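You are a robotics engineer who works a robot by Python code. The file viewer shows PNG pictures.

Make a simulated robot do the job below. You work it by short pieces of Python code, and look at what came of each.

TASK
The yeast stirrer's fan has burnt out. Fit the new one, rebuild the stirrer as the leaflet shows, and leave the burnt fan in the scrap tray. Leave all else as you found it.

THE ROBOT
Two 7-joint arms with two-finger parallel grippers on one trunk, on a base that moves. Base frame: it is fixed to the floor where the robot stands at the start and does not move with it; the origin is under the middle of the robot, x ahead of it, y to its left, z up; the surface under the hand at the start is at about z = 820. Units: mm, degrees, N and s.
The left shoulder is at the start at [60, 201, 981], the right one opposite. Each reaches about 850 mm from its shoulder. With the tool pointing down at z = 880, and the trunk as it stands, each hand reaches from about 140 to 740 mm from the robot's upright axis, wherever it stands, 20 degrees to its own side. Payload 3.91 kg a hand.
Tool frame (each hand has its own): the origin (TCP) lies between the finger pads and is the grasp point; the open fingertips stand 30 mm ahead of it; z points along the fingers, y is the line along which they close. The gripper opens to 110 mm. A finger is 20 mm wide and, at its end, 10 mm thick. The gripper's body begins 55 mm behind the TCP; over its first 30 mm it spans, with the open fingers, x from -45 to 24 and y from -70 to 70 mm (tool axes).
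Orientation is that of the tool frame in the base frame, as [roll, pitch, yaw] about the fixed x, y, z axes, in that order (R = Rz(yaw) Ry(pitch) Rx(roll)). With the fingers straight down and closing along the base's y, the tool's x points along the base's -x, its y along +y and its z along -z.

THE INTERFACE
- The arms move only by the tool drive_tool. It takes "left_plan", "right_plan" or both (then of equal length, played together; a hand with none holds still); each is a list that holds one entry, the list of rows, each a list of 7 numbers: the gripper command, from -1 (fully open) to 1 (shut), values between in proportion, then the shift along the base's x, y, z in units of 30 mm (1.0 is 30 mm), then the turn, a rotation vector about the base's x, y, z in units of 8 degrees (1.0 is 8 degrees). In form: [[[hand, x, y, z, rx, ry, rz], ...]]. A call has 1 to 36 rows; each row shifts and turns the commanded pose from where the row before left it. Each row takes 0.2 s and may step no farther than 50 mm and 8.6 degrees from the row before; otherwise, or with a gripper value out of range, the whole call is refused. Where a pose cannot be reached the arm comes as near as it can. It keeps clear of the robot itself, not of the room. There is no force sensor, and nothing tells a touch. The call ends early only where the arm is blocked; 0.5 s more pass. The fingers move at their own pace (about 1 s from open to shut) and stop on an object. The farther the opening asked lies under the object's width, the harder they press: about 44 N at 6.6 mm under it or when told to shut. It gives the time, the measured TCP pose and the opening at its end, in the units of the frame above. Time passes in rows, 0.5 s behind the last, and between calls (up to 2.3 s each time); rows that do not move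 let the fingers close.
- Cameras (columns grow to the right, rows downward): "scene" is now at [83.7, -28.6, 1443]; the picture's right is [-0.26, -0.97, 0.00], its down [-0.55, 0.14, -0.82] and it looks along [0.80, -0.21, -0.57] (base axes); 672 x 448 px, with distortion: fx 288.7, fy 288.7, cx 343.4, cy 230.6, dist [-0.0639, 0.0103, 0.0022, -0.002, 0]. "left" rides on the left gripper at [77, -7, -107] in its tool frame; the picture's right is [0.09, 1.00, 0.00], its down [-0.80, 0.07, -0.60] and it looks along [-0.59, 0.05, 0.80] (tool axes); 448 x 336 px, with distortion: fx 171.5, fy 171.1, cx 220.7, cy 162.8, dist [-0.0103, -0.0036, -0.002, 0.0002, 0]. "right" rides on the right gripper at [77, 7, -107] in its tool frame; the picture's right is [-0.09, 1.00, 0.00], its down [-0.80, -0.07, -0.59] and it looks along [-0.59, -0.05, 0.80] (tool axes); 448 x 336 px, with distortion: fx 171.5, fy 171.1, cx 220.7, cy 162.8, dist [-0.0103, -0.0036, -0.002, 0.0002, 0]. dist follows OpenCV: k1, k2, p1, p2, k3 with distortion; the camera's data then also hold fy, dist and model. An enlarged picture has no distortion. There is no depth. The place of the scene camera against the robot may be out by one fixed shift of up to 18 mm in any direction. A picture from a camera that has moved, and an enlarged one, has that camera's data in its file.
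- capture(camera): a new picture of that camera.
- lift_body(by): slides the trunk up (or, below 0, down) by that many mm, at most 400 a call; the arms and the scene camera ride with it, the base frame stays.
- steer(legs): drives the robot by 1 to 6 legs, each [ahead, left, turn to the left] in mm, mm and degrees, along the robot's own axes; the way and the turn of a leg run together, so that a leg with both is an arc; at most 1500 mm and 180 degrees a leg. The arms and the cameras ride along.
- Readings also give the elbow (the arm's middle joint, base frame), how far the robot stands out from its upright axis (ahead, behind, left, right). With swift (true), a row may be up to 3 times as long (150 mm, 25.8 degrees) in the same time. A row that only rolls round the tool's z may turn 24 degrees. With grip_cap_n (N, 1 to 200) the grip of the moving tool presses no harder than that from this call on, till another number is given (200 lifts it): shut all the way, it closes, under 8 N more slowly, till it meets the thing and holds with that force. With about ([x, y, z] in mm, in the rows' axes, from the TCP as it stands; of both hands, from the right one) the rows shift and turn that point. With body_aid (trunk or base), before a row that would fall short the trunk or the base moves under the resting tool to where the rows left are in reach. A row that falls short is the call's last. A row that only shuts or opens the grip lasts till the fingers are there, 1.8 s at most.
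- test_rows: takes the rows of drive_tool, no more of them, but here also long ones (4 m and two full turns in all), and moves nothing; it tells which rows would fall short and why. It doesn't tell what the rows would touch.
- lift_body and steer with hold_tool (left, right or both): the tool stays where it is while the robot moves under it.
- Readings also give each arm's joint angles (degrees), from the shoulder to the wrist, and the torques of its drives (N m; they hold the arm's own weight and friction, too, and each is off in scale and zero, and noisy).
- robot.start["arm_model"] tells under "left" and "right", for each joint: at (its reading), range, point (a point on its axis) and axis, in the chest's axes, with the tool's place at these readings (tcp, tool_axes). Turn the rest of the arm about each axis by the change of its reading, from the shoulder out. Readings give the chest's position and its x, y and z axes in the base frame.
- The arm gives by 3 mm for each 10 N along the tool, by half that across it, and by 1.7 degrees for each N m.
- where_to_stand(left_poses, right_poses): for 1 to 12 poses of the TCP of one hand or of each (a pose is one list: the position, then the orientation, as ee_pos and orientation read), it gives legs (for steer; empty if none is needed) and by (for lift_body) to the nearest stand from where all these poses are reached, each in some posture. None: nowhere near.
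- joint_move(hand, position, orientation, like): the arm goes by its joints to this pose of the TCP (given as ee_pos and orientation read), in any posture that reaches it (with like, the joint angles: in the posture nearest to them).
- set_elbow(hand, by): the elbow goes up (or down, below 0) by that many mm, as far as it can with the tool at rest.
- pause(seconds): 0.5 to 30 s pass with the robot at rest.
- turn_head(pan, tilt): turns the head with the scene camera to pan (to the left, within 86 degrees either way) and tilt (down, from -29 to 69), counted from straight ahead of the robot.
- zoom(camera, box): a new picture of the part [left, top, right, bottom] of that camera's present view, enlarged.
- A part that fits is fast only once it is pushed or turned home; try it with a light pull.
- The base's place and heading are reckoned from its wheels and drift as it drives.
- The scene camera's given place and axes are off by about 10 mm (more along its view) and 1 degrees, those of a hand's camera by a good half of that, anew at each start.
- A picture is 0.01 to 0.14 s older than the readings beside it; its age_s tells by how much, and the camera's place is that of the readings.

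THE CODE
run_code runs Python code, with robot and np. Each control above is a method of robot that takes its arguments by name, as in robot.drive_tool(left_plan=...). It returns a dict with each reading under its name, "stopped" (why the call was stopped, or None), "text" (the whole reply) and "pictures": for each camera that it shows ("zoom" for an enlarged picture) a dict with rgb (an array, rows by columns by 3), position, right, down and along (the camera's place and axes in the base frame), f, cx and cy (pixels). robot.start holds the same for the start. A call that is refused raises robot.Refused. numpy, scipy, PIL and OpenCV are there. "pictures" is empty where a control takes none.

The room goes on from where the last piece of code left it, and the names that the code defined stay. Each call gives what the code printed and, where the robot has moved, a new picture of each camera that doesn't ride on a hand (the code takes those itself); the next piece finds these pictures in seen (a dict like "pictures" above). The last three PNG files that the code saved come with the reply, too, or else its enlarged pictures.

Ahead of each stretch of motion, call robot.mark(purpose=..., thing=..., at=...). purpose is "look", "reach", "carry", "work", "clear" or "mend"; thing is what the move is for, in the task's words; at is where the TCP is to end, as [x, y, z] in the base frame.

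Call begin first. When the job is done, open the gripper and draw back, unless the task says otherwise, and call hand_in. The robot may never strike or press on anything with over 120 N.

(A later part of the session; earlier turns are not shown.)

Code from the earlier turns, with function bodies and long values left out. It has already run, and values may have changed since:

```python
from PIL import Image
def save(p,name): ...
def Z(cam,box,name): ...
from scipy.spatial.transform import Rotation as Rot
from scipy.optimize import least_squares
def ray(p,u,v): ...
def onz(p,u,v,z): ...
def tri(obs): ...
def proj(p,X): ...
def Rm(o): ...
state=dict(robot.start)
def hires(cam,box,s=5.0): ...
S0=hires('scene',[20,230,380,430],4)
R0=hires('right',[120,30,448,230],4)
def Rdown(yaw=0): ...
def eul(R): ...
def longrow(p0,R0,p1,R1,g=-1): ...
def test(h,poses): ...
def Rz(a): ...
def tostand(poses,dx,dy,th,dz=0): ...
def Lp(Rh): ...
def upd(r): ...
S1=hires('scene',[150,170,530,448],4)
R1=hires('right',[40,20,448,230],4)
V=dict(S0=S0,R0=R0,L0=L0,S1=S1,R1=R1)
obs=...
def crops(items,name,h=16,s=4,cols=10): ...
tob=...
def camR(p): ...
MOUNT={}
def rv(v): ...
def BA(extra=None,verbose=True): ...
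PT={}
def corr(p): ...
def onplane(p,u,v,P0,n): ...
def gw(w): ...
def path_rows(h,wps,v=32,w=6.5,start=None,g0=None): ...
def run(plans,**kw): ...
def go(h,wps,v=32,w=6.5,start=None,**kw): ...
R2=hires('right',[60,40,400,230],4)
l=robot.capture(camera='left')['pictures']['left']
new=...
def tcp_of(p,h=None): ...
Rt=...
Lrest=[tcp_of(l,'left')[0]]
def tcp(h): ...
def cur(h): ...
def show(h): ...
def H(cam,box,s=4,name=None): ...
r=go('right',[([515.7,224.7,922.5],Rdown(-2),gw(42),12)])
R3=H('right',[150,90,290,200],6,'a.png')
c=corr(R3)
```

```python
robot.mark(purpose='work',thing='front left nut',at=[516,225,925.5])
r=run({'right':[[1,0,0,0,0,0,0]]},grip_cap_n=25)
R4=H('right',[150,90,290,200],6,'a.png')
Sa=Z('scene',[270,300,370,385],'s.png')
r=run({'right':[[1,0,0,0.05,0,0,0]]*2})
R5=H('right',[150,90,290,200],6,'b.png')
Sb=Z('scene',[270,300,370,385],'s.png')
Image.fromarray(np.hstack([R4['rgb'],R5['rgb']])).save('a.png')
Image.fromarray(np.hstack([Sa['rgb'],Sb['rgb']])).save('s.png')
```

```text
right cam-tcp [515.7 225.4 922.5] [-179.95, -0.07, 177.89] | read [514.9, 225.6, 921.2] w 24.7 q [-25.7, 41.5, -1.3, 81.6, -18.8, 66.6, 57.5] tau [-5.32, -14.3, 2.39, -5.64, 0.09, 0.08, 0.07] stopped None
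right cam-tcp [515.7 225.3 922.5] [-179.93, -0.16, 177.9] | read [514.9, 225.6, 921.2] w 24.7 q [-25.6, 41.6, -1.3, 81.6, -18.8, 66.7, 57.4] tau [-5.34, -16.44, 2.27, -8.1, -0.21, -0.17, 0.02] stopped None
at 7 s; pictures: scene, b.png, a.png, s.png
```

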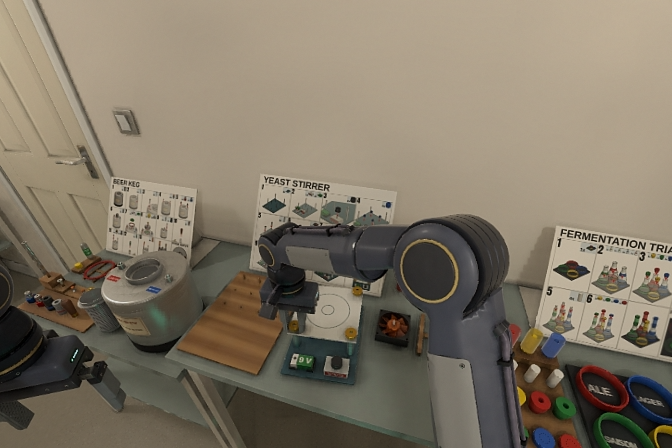

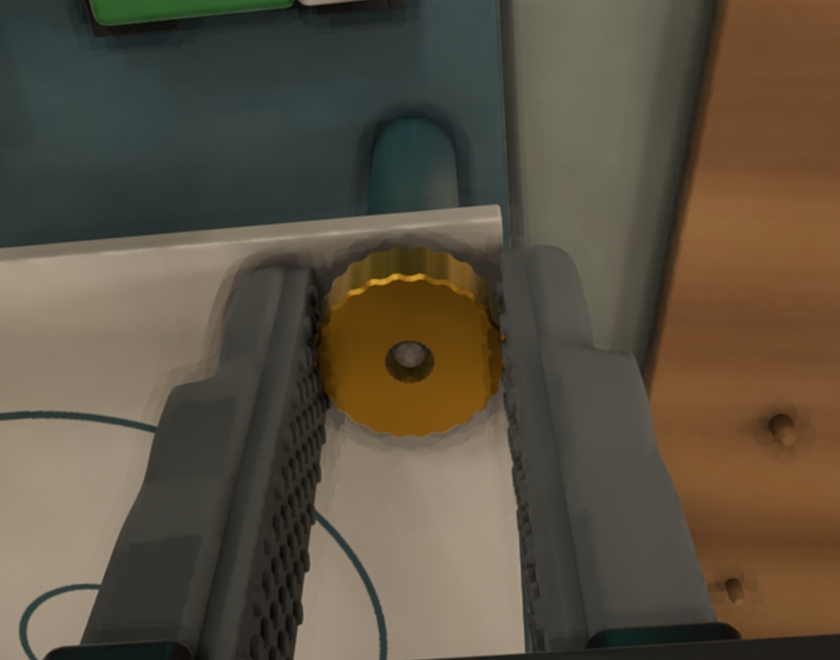

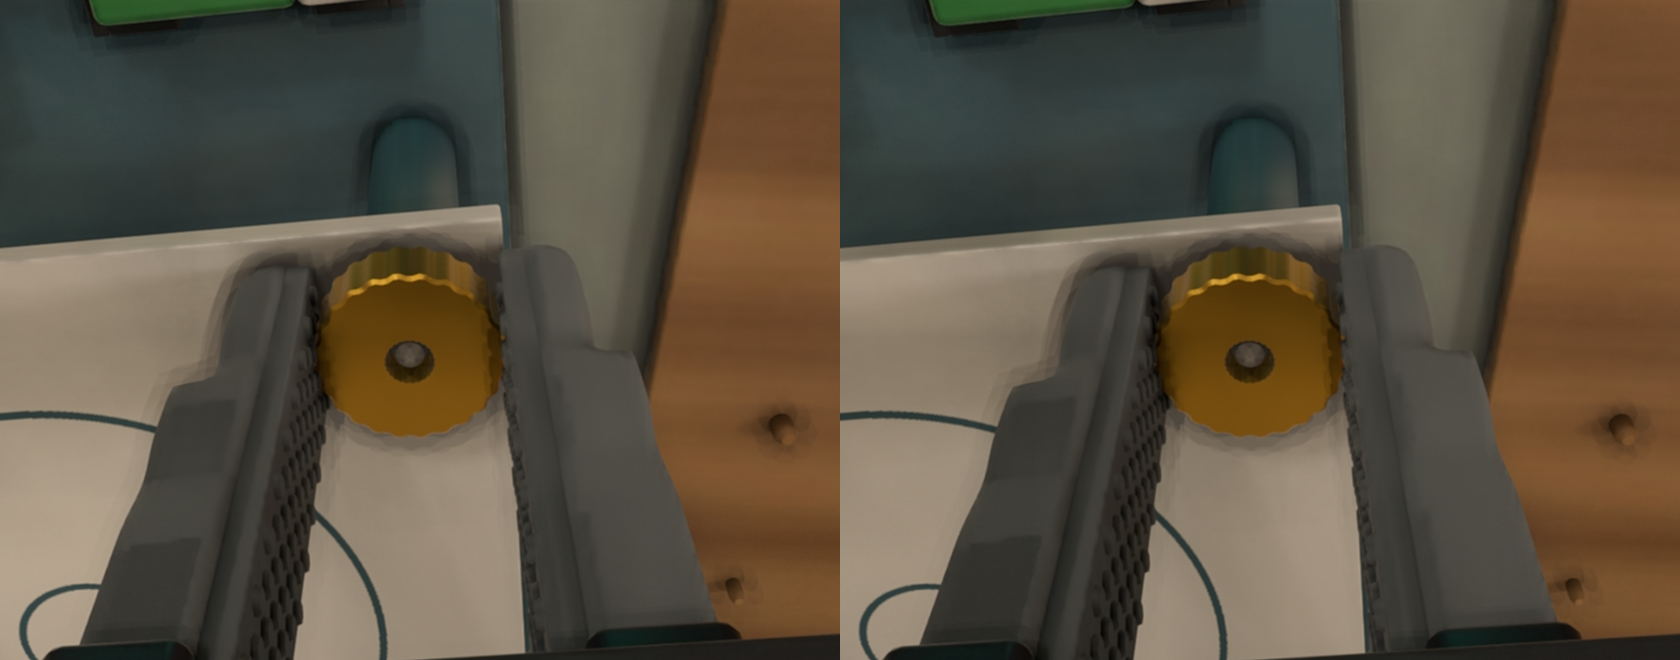

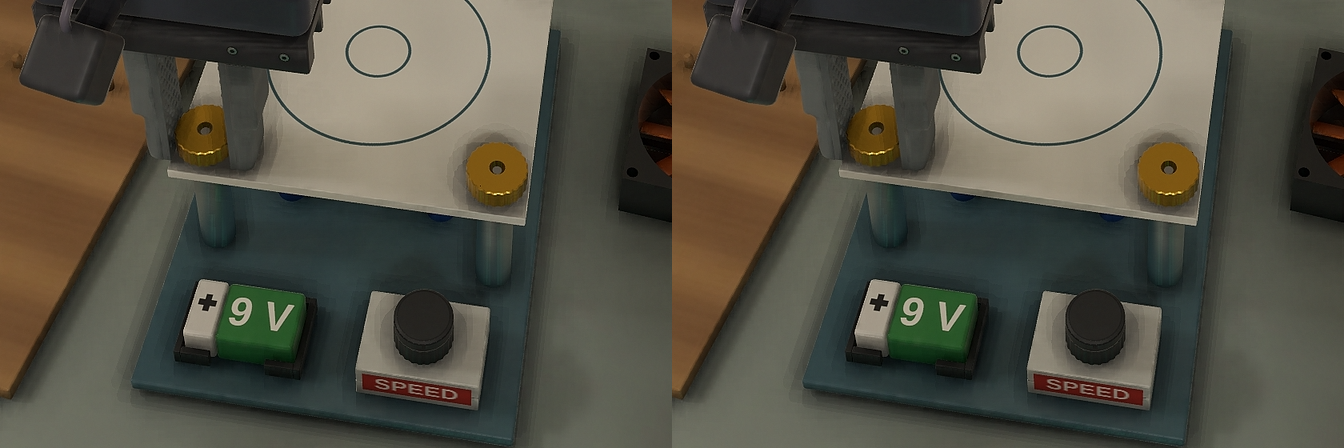

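```python
r=run({'right':[[1,0,0,0,0,0,1.0]]*2})
print(r['text'])
R6=H('right',[150,90,290,200],6,'b.png')
Sb=Z('scene',[270,300,370,385],'s.png')
Image.fromarray(np.hstack([R5['rgb'],R6['rgb']])).save('b.png')
Image.fromarray(np.hstack([Sa['rgb'],Sb['rgb']])).save('s.png')
```

```text
right cam-tcp [515.1 225.5 922.4] [-179.77, -0.37, -166.09] | read [515.0, 225.7, 921.3] w 24.7 q [-23.5, 41.6, 2.1, 81.4, -21.0, 67.5, 43.0] tau [-5.75, -18.0, 3.27, -8.47, -0.26, 0.16, 0.04] stopped None
time_s: 7.9
left_ee_pos: [247.4, 466.8, 1042.3]
left_orientation: [-179.9, -0.1, -158.3]
left_grip_width: 109.9
left_joint angles: [0.0, -4.5, 2.5, 105.1, -20.1, 80.9, 5.9]
left_joint torques: [-1.47, -5.05, 2.02, -5.67, 0.07, 0.0, -0.01]
left_elbow: [-53.0, 379.1, 1296.3]
right_ee_pos: [515.0, 225.7, 921.3]
right_orientation: [-179.9, -0.4, -166.1]
right_grip_width: 24.7
right_joint angles: [-23.5, 41.6, 2.1, 81.4, -21.0, 67.5, 43.0]
right_joint torques: [-5.75, -18.0, 3.27, -8.47, -0.26, 0.16, 0.04]
right_elbow: [357.5, -17.5, 1246.9]
right joints allow a turn about the tool's z of: [180.0, -240.0]
trunk travel left (down, up): [-425.0, 165.0]
robot x, y, heading: [34.4, 72.1, 21.5]
stands out: [556.0, 287.0, 381.0, 293.0]
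chest position: [37.2, 74.4, 980.2]
chest axes: [[0.9289, 0.3703, -0.0022], [-0.3703, 0.9289, -0.0007], [0.0018, 0.0014, 1.0]]
head pan, tilt: [-14.8, 34.6]
at 8 s; pictures: scene, b.png, s.png
```

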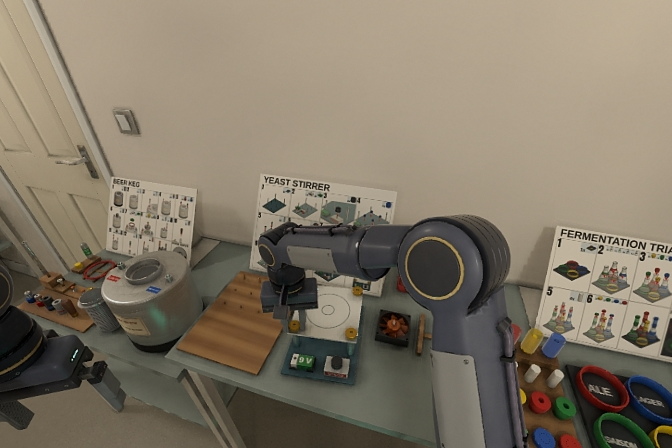

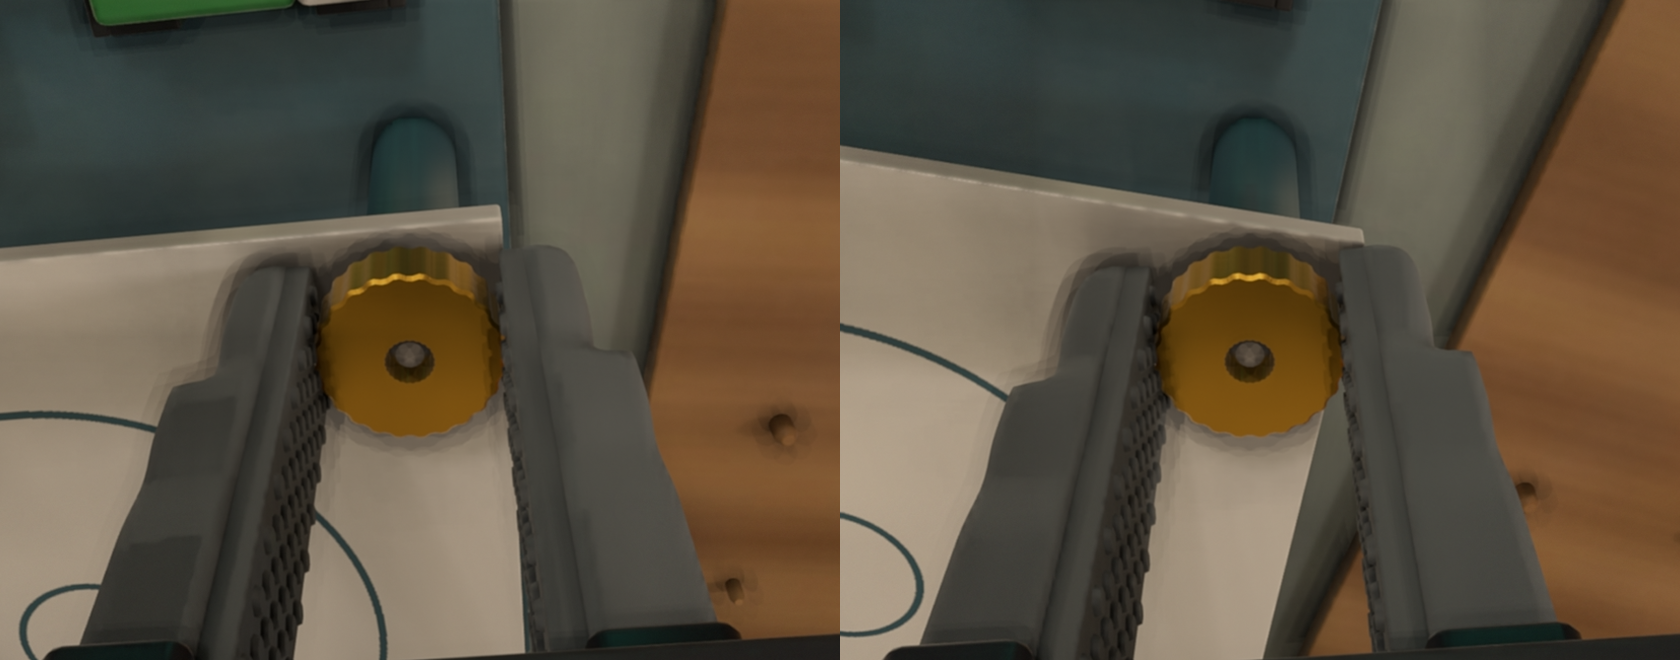

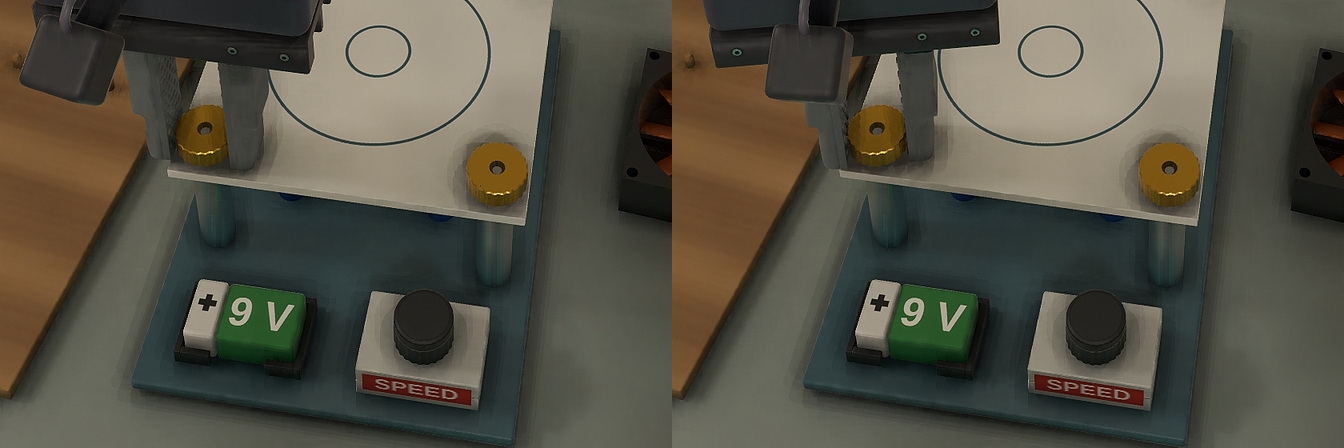

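```python
r=run({'right':[[1,0,0,0,0,0,2.75]]*4})
R7=H('right',[150,90,290,200],6,'b.png')
Sb=Z('scene',[270,300,370,385],'s.png')
Image.fromarray(np.hstack([R6['rgb'],R7['rgb']])).save('b.png')
Image.fromarray(np.hstack([Sa['rgb'],Sb['rgb']])).save('s.png')
```

```text
right cam-tcp [515.6 225.7 922.7] [179.79, -0.15, -77.55] | read [515.4, 225.8, 923.0] w 24.7 q [-12.3, 43.1, 20.1, 81.4, -33.0, 71.2, -37.5] tau [-5.4, -18.48, 4.22, -8.01, -0.8, -0.28, -0.01] stopped None
at 9 s; pictures: scene, b.png, s.png
```

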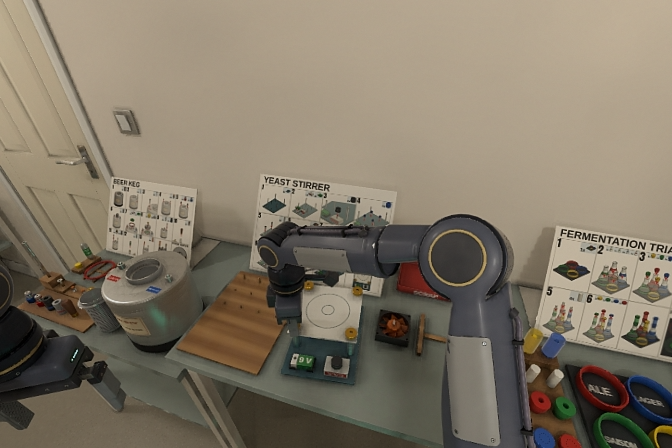

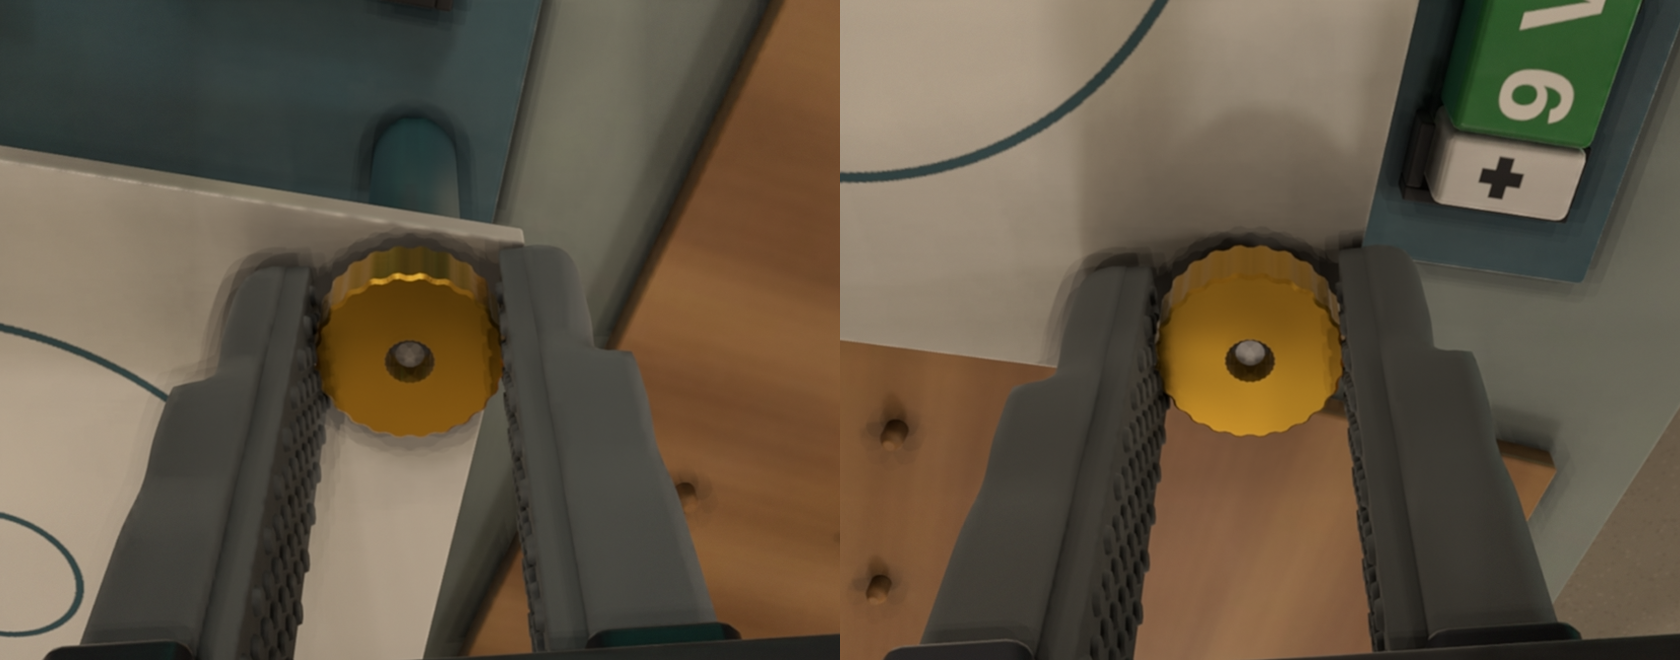

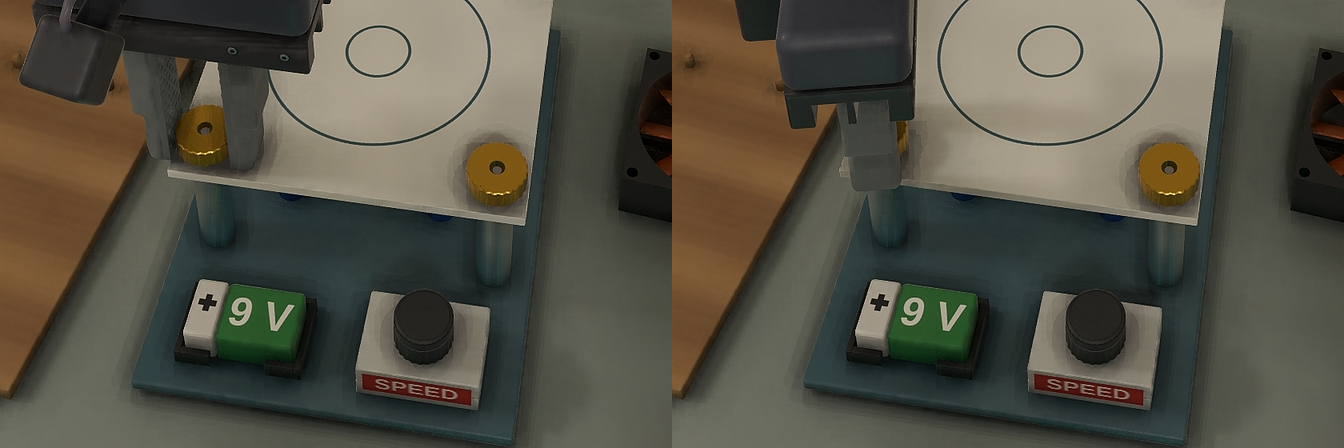

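```python
crops([(n,p,(410,360)) for n,p in (('R4',R4),('R5',R5),('R6',R6),('R7',R7))],'a.png',h=30,s=7,cols=4)
for n,p in (('R4',R4),('R5',R5),('R6',R6),('R7',R7)):
    im=p['rgb'][325:395,375:445].astype(float)
    b=im[...,2]/(im[...,0]+1)
    m=(b>0.55)&(im[...,2]>45)
    yy,xx=np.nonzero(m)
    rr=im[...,0];rim=np.median(rr[[0,1,-1,-2]]);hole=(rr<0.7*rim)|m
    from scipy import ndimage as ndi
    hole=ndi.binary_fill_holes(ndi.binary_closing(hole,iterations=2));y2,x2=np.nonzero(hole)
    print(n,'post',round(xx.mean()+375,2),round(yy.mean()+325,2),yy.max()+325,len(xx),'hole',round(x2.mean()+375,2),round(y2.mean()+325,2),len(x2))
```

```text
R4 post 409.19 354.08 366 474 hole 409.25 360.94 1600
R5 post 409.15 353.84 365 428 hole 409.18 360.9 1603
R6 post 409.28 353.57 365 496 hole 409.18 360.61 1603
R7 post 409.6 351.97 364 559 hole 409.68 360.21 1623
at 9 s; pictures: a.png
```

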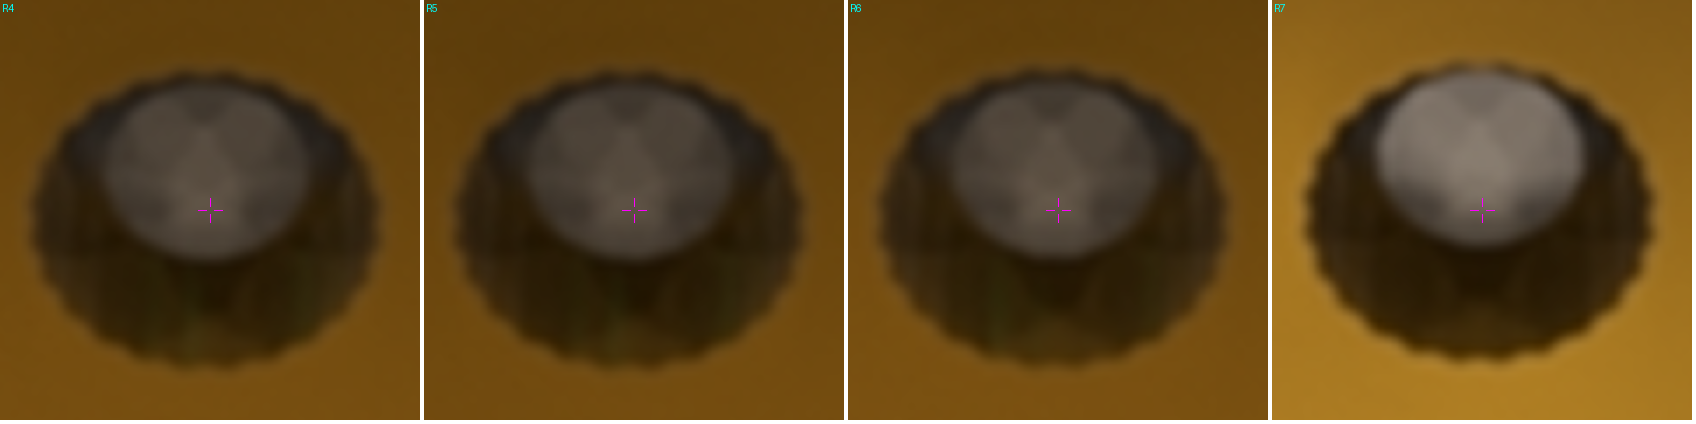

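```python
def postdepth(p,c=(410,360)):
    x0,y0=int(c[0])-35,int(c[1])-35
    im=p['rgb'][y0:y0+70,x0:x0+70].astype(float)
    b=im[...,2]/(im[...,0]+1);m=(b>0.55)&(im[...,2]>40)
    rr=im[...,0];rim=np.median(rr[[0,1,-1,-2]]);hole=(rr<0.7*rim)|m
    hole=ndi.binary_fill_holes(ndi.binary_closing(hole,iterations=2));y2,x2=np.nonzero(hole);yy,xx=np.nonzero(m)
    print('post bottom',(yy.max()+y0) if len(yy) else None,'hole',round(x2.mean()+x0,2),round(y2.mean()+y0,2),len(x2))
r=run({'right':[[1,0,0,0.002,0,0,2.8]]*6})
print([l for l in r['text'].split('\n') if 'allow' in l])
R8=H('right',[150,90,290,200],6,'b.png');postdepth(R8)
crops([(n,p,(410,360)) for n,p in (('R4',R4),('R7',R7),('R8',R8))],'a.png',h=30,s=7,cols=3)
```

```text
right cam-tcp [514.7 224.9 922. ] [179.81, 0.07, 56.84] | read [515.3, 224.8, 923.4] w 24.7 q [2.4, 50.0, 46.3, 81.5, -50.9, 80.6, -161.1] tau [-5.17, -18.55, 6.79, -7.49, -0.81, -0.2, -0.02] stopped None
["right joints allow a turn about the tool's z of: [360.0, -10.0]"]
post bottom 361 hole 409.5 358.96 1494
at 11 s; pictures: scene, b.png, a.png
```

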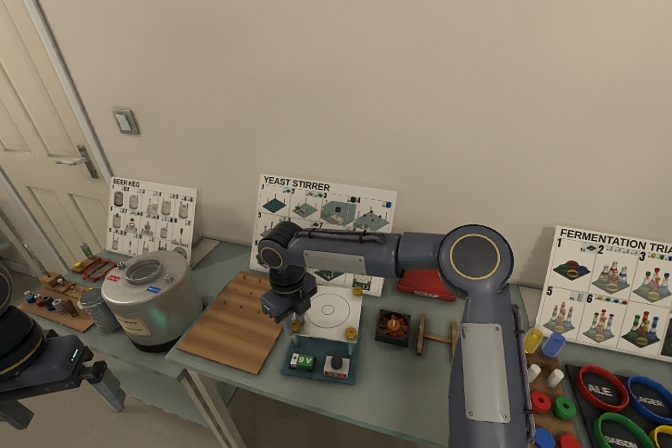

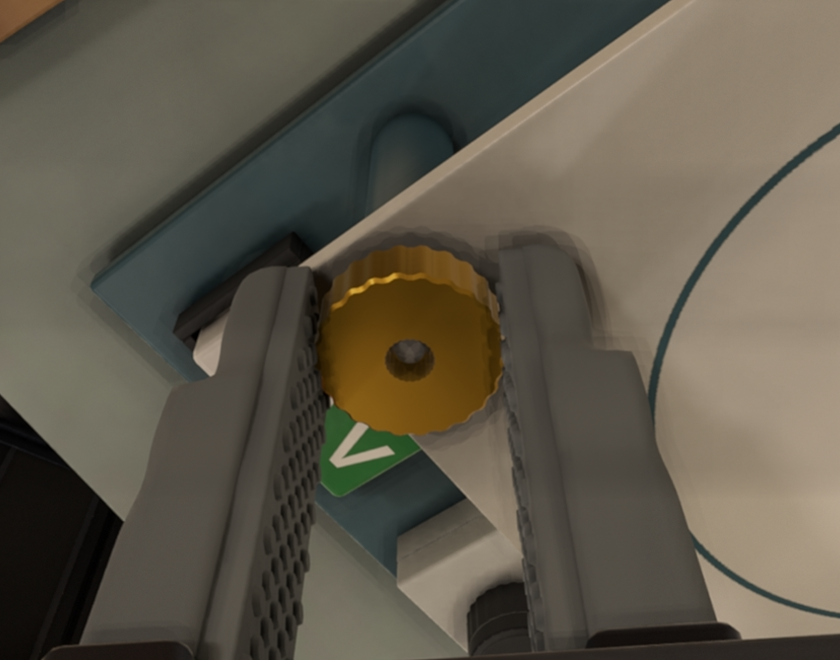

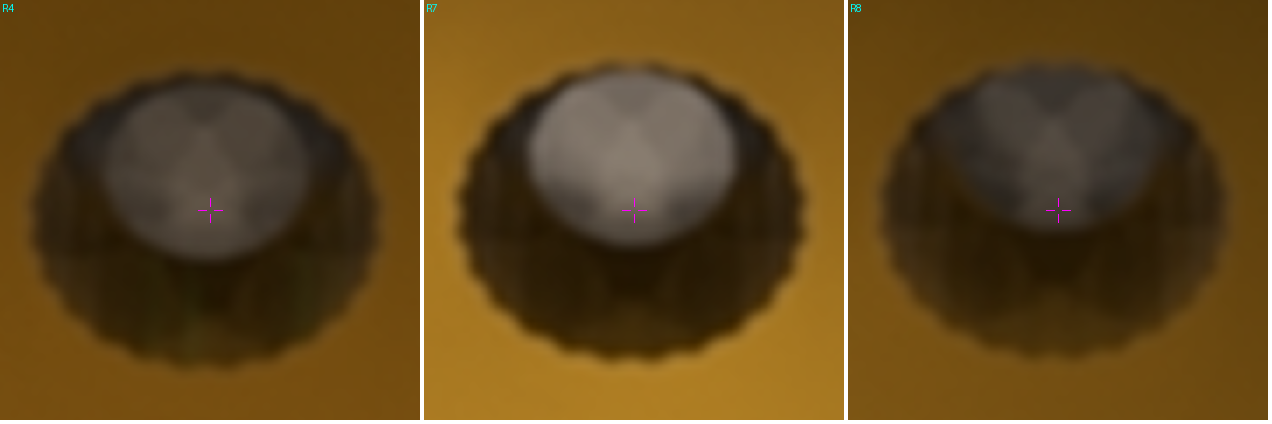

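```python
def zrow(g,dz=0,dyaw=0): return [float(g),0,0,dz/30,0,0,dyaw/8]
def roll(g,ang,dz=0):
    n=int(np.ceil(abs(ang)/23.6));return [zrow(g,dz/n,ang/n) for _ in range(n)]
go_=gw(35)
rows=[zrow(1,-2.7),zrow(go_)]+roll(go_,-350)
r=run({'right':rows})
print([l for l in r['text'].split('\n') if 'allow' in l])
R9=H('right',[150,90,290,200],6,'a.png');postdepth(R9)
```

```text
right cam-tcp [515.  224.5 923.2] [-179.92, 0.06, 66.16] | read [515.2, 224.7, 922.0] w 35.0 q [-42.3, 44.6, -28.1, 81.5, 0.7, 64.7, 155.4] tau [-5.24, -12.76, 0.05, -6.53, 0.03, -0.07, 0.08] stopped None
["right joints allow a turn about the tool's z of: [50.0, -360.0]"]
post bottom 366 hole 409.29 364.25 1368
at 16 s; pictures: scene, a.png
```

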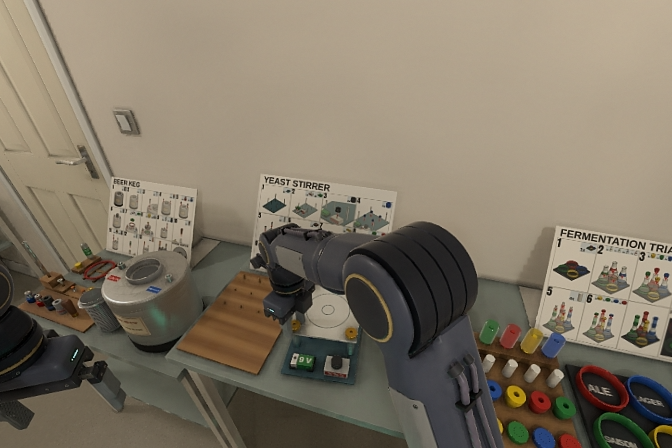

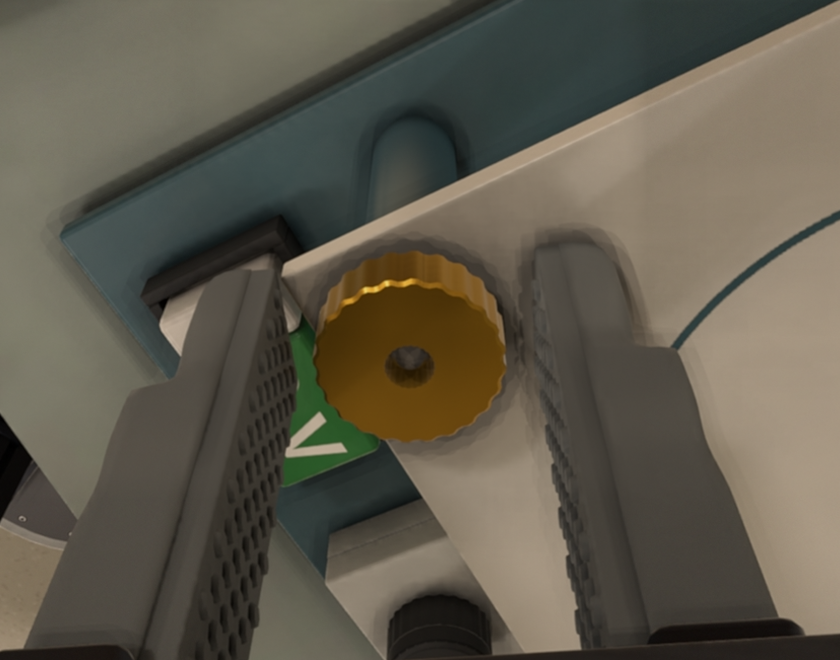

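```python
def HZ(name=None):
    p=robot.zoom(camera='right',box=[181,121,255.7,177])['pictures']['zoom'];p['cam']='right';p['stand']=1
    if name: save(p,name)
    return p
z0=state['right_ee_pos'][2];tot=238.4;ims=[]
r=run({'right':[zrow(1),zrow(1,2.2)]})
ims.append(HZ())
for i in range(3):
    r=run({'right':roll(1,118,0.33)});tot+=118
    ims.append(HZ());z=tcp('right')[0][2];print(tot,z)
    if z>925.6: break
Image.fromarray(np.hstack([p['rgb'] for p in ims])).save('a.png')
```

```text
right cam-tcp [514.7 224.5 922.9] [179.61, 0.01, 66.6] | read [515.3, 224.8, 922.3] w 24.4 q [-42.5, 44.5, -28.2, 81.8, 0.3, 64.4, 155.3] tau [-6.33, -16.05, -0.4, -7.25, -0.07, 0.22, 0.12] stopped None
right cam-tcp [515.3 225.2 923.3] [179.95, -0.15, -175.32] | read [515.1, 225.7, 923.8] w 23.3 q [-25.0, 41.5, -0.1, 81.4, -19.6, 67.1, 51.2] tau [-5.62, -15.92, 2.31, -7.03, -0.05, -0.03, 0.09] stopped None
356.4 923.2903106081478
right cam-tcp [515.2 225.7 924.3] [179.87, -0.17, -57.17] | read [515.3, 225.6, 924.2] w 23.3 q [-9.1, 43.9, 25.5, 81.5, -36.8, 72.8, -55.5] tau [-5.47, -15.93, 4.43, -6.35, -0.16, 0.3, 0.0] stopped None
474.4 924.2525191990586
right cam-tcp [515.9 225.5 924.2] [179.86, -0.28, 60.63] | read [515.8, 224.3, 924.2] w 23.3 q [2.9, 50.1, 47.2, 81.9, -51.5, 80.5, -164.5] tau [-5.84, -17.57, 6.87, -5.76, -0.04, 0.22, 0.0] stopped None
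592.4 924.2075422701162
at 21 s; pictures: scene, a.png
```

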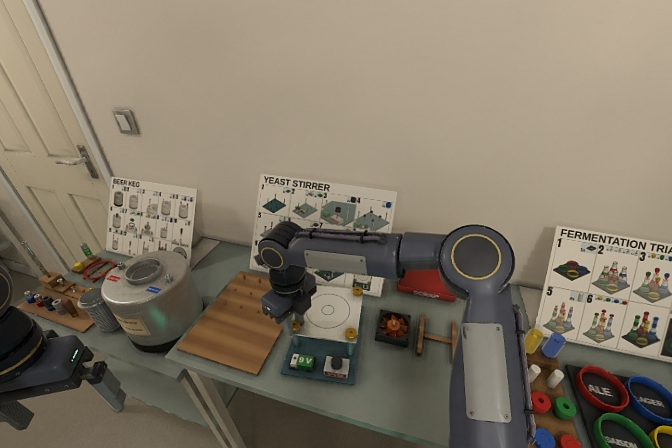

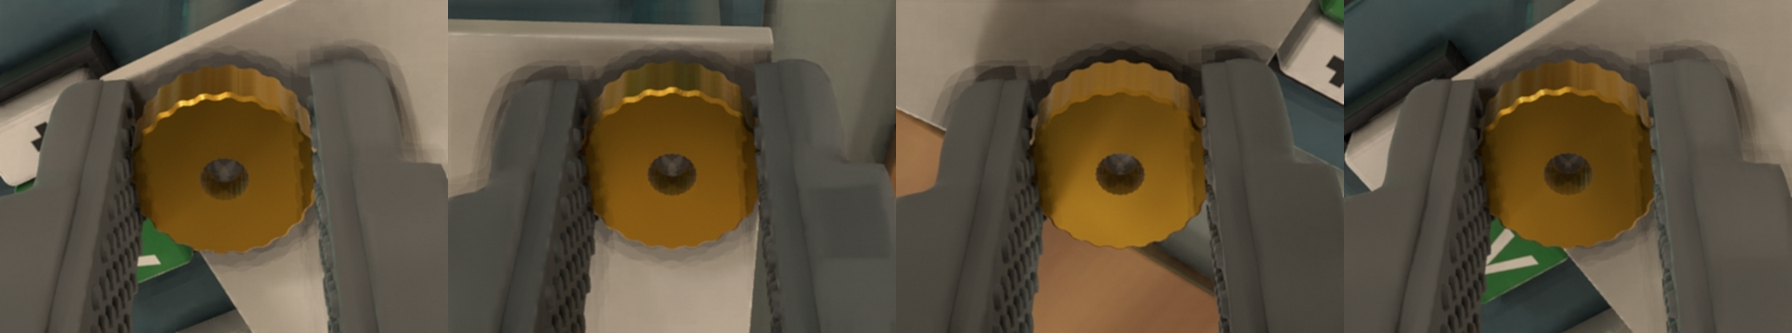

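```python
def stroke_off(pull=2.2,ang=354,first=False):
    rows=[] if first else [zrow(1,-pull),zrow(go_)]+roll(go_,-ang)
    rows+=[zrow(1),zrow(1,pull)]+roll(1,ang,ang/360.)
    return run({'right':rows})
r=stroke_off();tot+=354
p=HZ();ims.append(p)
Image.fromarray(np.hstack([p['rgb'] for p in ims[-2:]])).resize((1792,672)).save('a.png')
```

```text
right cam-tcp [516.5 225.4 927. ] [179.96, -0.13, 60.58] | read [515.1, 226.1, 925.7] w 23.3 q [2.8, 50.1, 47.3, 81.6, -51.3, 80.8, -164.6] tau [-5.15, -18.83, 6.62, -5.41, -0.11, 0.34, 0.02] stopped None
at 30 s; pictures: scene, a.png
```

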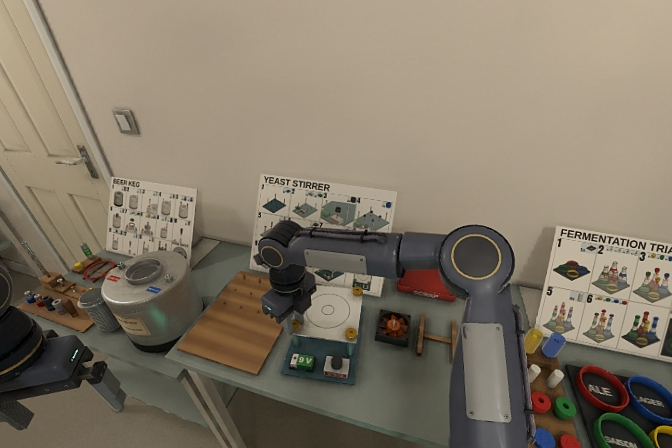

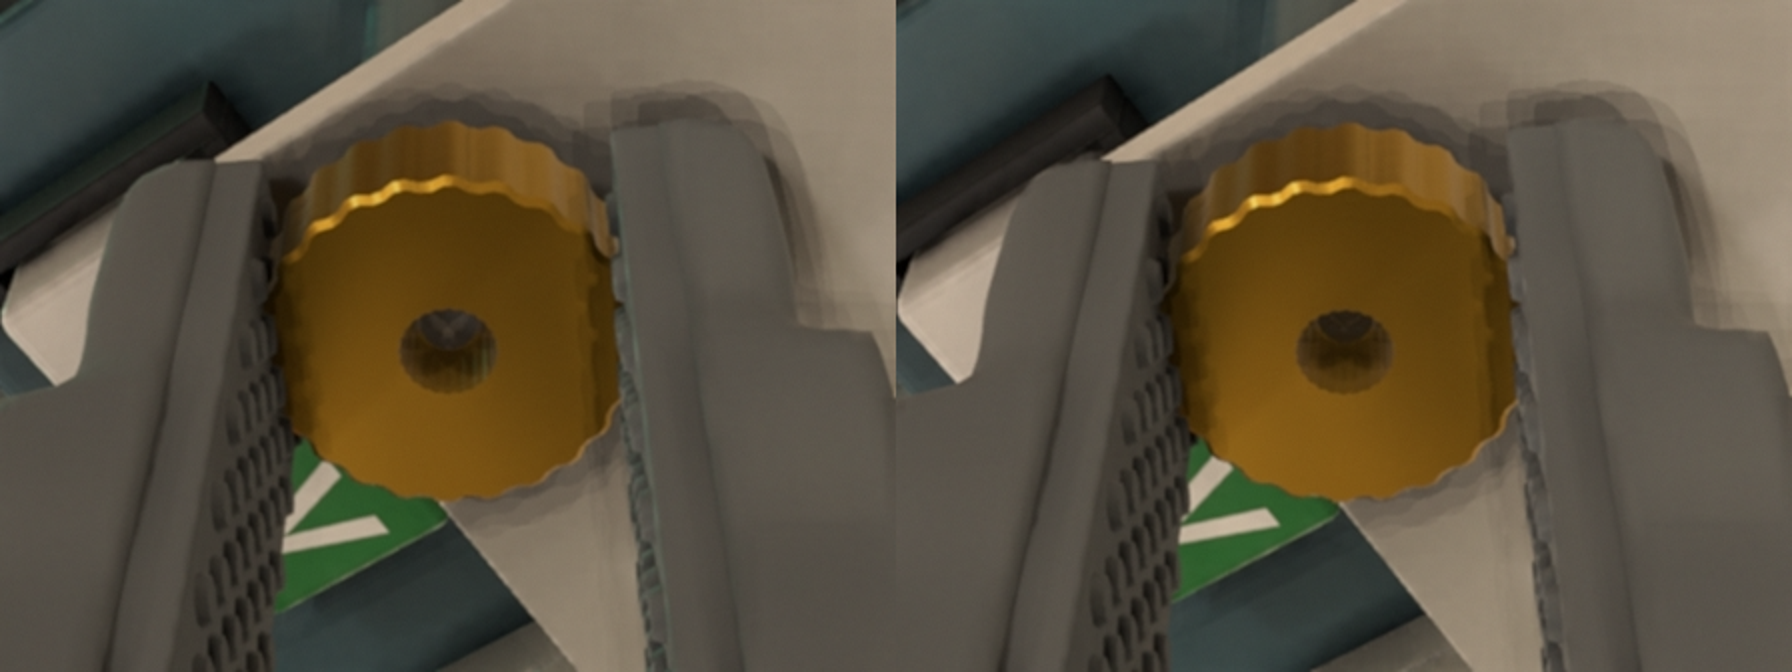

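```python
r=run({'right':[zrow(1,2.0)]})
p=HZ();ims.append(p)
Image.fromarray(np.hstack([p['rgb'] for p in ims[-2:]])).resize((1792,672)).save('a.png')
```

```text
right cam-tcp [516.5 225.4 927.1] [179.97, -0.12, 60.7] | read [515.1, 226.1, 925.8] w 23.3 q [2.8, 50.0, 47.3, 81.6, -51.3, 80.8, -164.7] tau [-6.48, -20.21, 7.72, -6.52, -0.12, 0.16, 0.1] stopped None
at 31 s; pictures: scene, a.png
```

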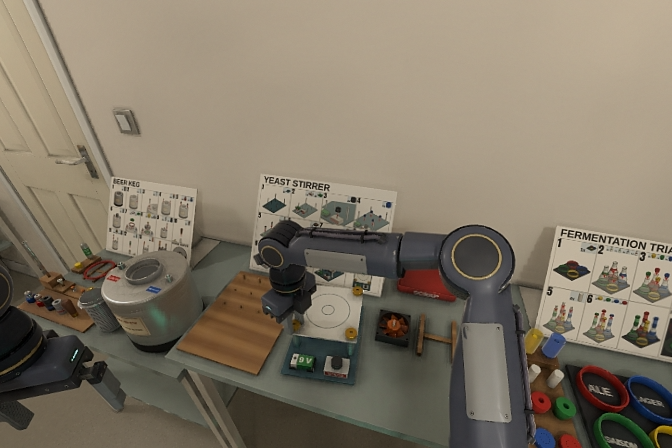

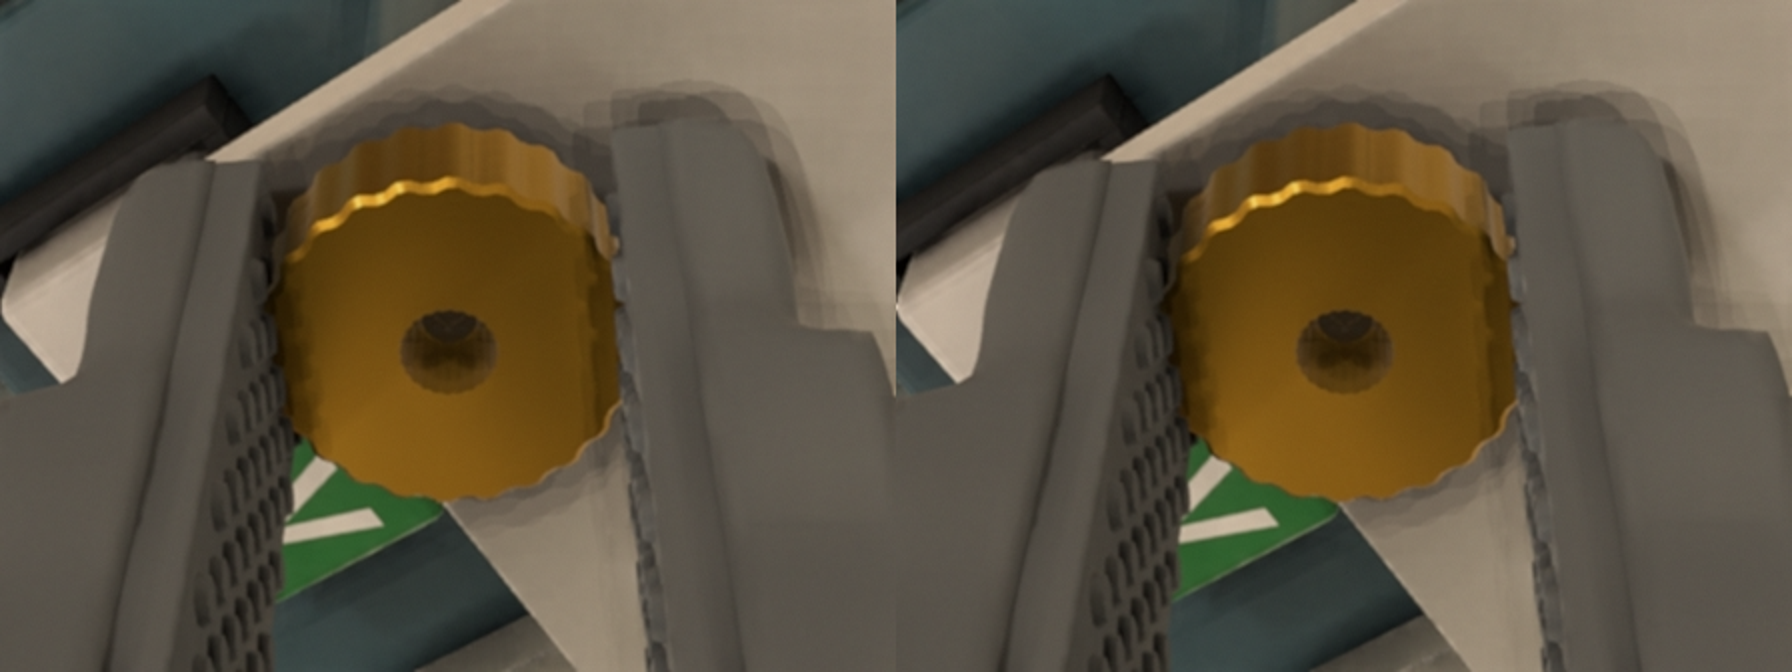

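```python
def stroke_off(prev,pull=3.0,ang=354):
    rows=[zrow(1,-prev),zrow(go_)]+roll(go_,-ang)+[zrow(1),zrow(1,pull)]+roll(1,ang,ang/360.)
    return run({'right':rows})
r=stroke_off(4.2);tot+=354
p=HZ();ims.append(p)
Image.fromarray(np.hstack([p['rgb'] for p in ims[-2:]])).resize((1792,672)).save('a.png')
```

```text
right cam-tcp [514.9 225.1 927.4] [179.95, 0.15, 60.68] | read [516.0, 224.5, 927.4] w 23.4 q [2.6, 49.9, 47.2, 81.2, -51.0, 81.4, -165.0] tau [-5.03, -19.32, 7.0, -7.44, -0.8, 0.08, 0.01] stopped None
at 39 s; pictures: scene, a.png
```

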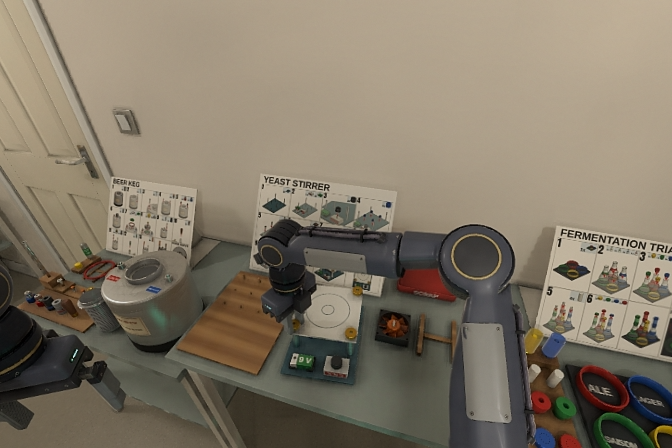

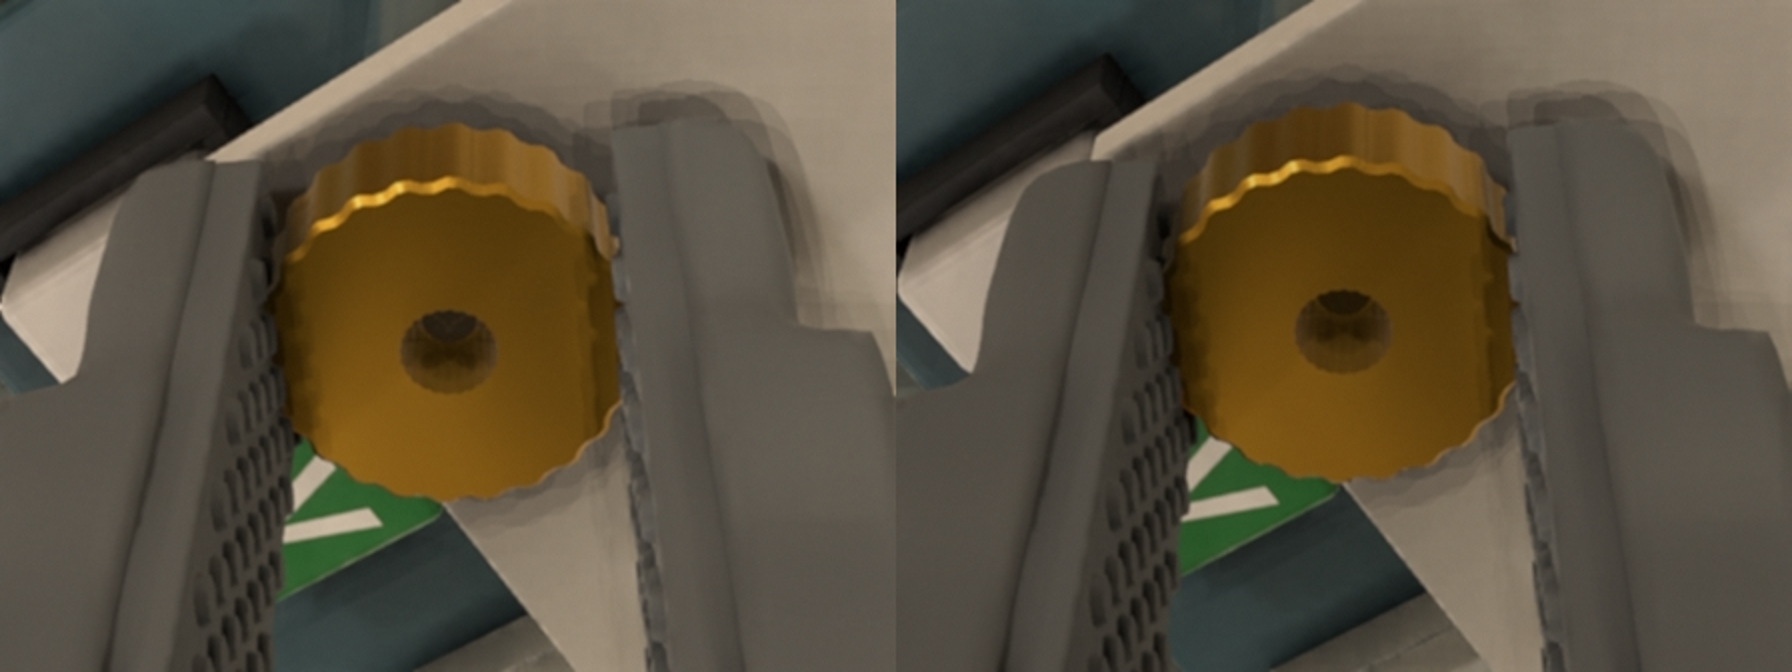

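```python
def ring_pts(p,z=890):
    c=corr(p);ctr=np.array([577.4,158.5,z]);pts=[]
    g=p['rgb'][...,0].astype(float)
    for a in np.linspace(0,2*np.pi,90,endpoint=False):
        rs=np.linspace(42,58,81);X=ctr+np.outer(rs,[np.cos(a),np.sin(a),0]);uv=proj(c,X)
        if uv.min()<2 or uv[:,0].max()>g.shape[1]-3 or uv[:,1].max()>g.shape[0]-3: continue
        v=ndi.map_coordinates(g,[uv[:,1],uv[:,0]],order=1);b=np.median(v)
        if b<120 or v[0]<.85*b or v[-1]<.85*b or v.min()>.65*b: continue
        w=np.clip(.8*b-v,0,None)
        if (w>0).sum()>14: continue
        pts.append((uv*w[:,None]).sum(0)/w.sum())
    return c,pts
RP=[ring_pts(p) for p in (S0,R0,S1,R1,R2)];print([len(x[1]) for x in RP])
def rres(x):
    return np.array([np.linalg.norm(onz(c,u,v,x[2])[:2]-x[:2])-x[3] for c,pts in RP for u,v in pts])
s=least_squares(rres,[577,158,890,50],loss='soft_l1',f_scale=.3);print(s.x,np.round(np.std(s.fun),2))
p=H('scene',[315,305,371,345],12,'a.png')
```

```text
[90, 31, 77, 58, 55]
[577.4 158.6 891.1  52. ] 0.27
at 39 s; pictures: a.png
```

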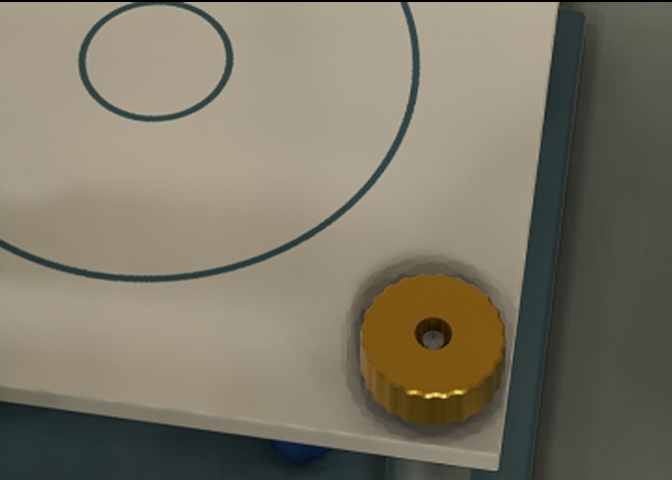

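```python
def stroke_off(prev,pull=2.5,ang=354):
    rows=[zrow(1,-prev),zrow(go_)]+roll(go_,-ang)+[zrow(1),zrow(1,pull)]+roll(1,ang,ang/360.)
    return run({'right':rows},grip_cap_n=35)
r=stroke_off(3.1);tot+=354
p=HZ();ims.append(p)
Image.fromarray(np.hstack([p['rgb'] for p in ims[-2:]])).resize((1792,672)).save('a.png');print(tot)
```

```text
right cam-tcp [515.4 225.5 931.3] [179.88, 0.06, 60.73] | read [517.2, 226.8, 930.7] w 23.3 q [2.2, 49.7, 46.7, 80.8, -50.6, 81.4, -165.4] tau [-5.75, -14.9, 4.98, -4.69, -0.07, -0.06, 0.01] stopped None
1654.4
at 48 s; pictures: scene, a.png
```

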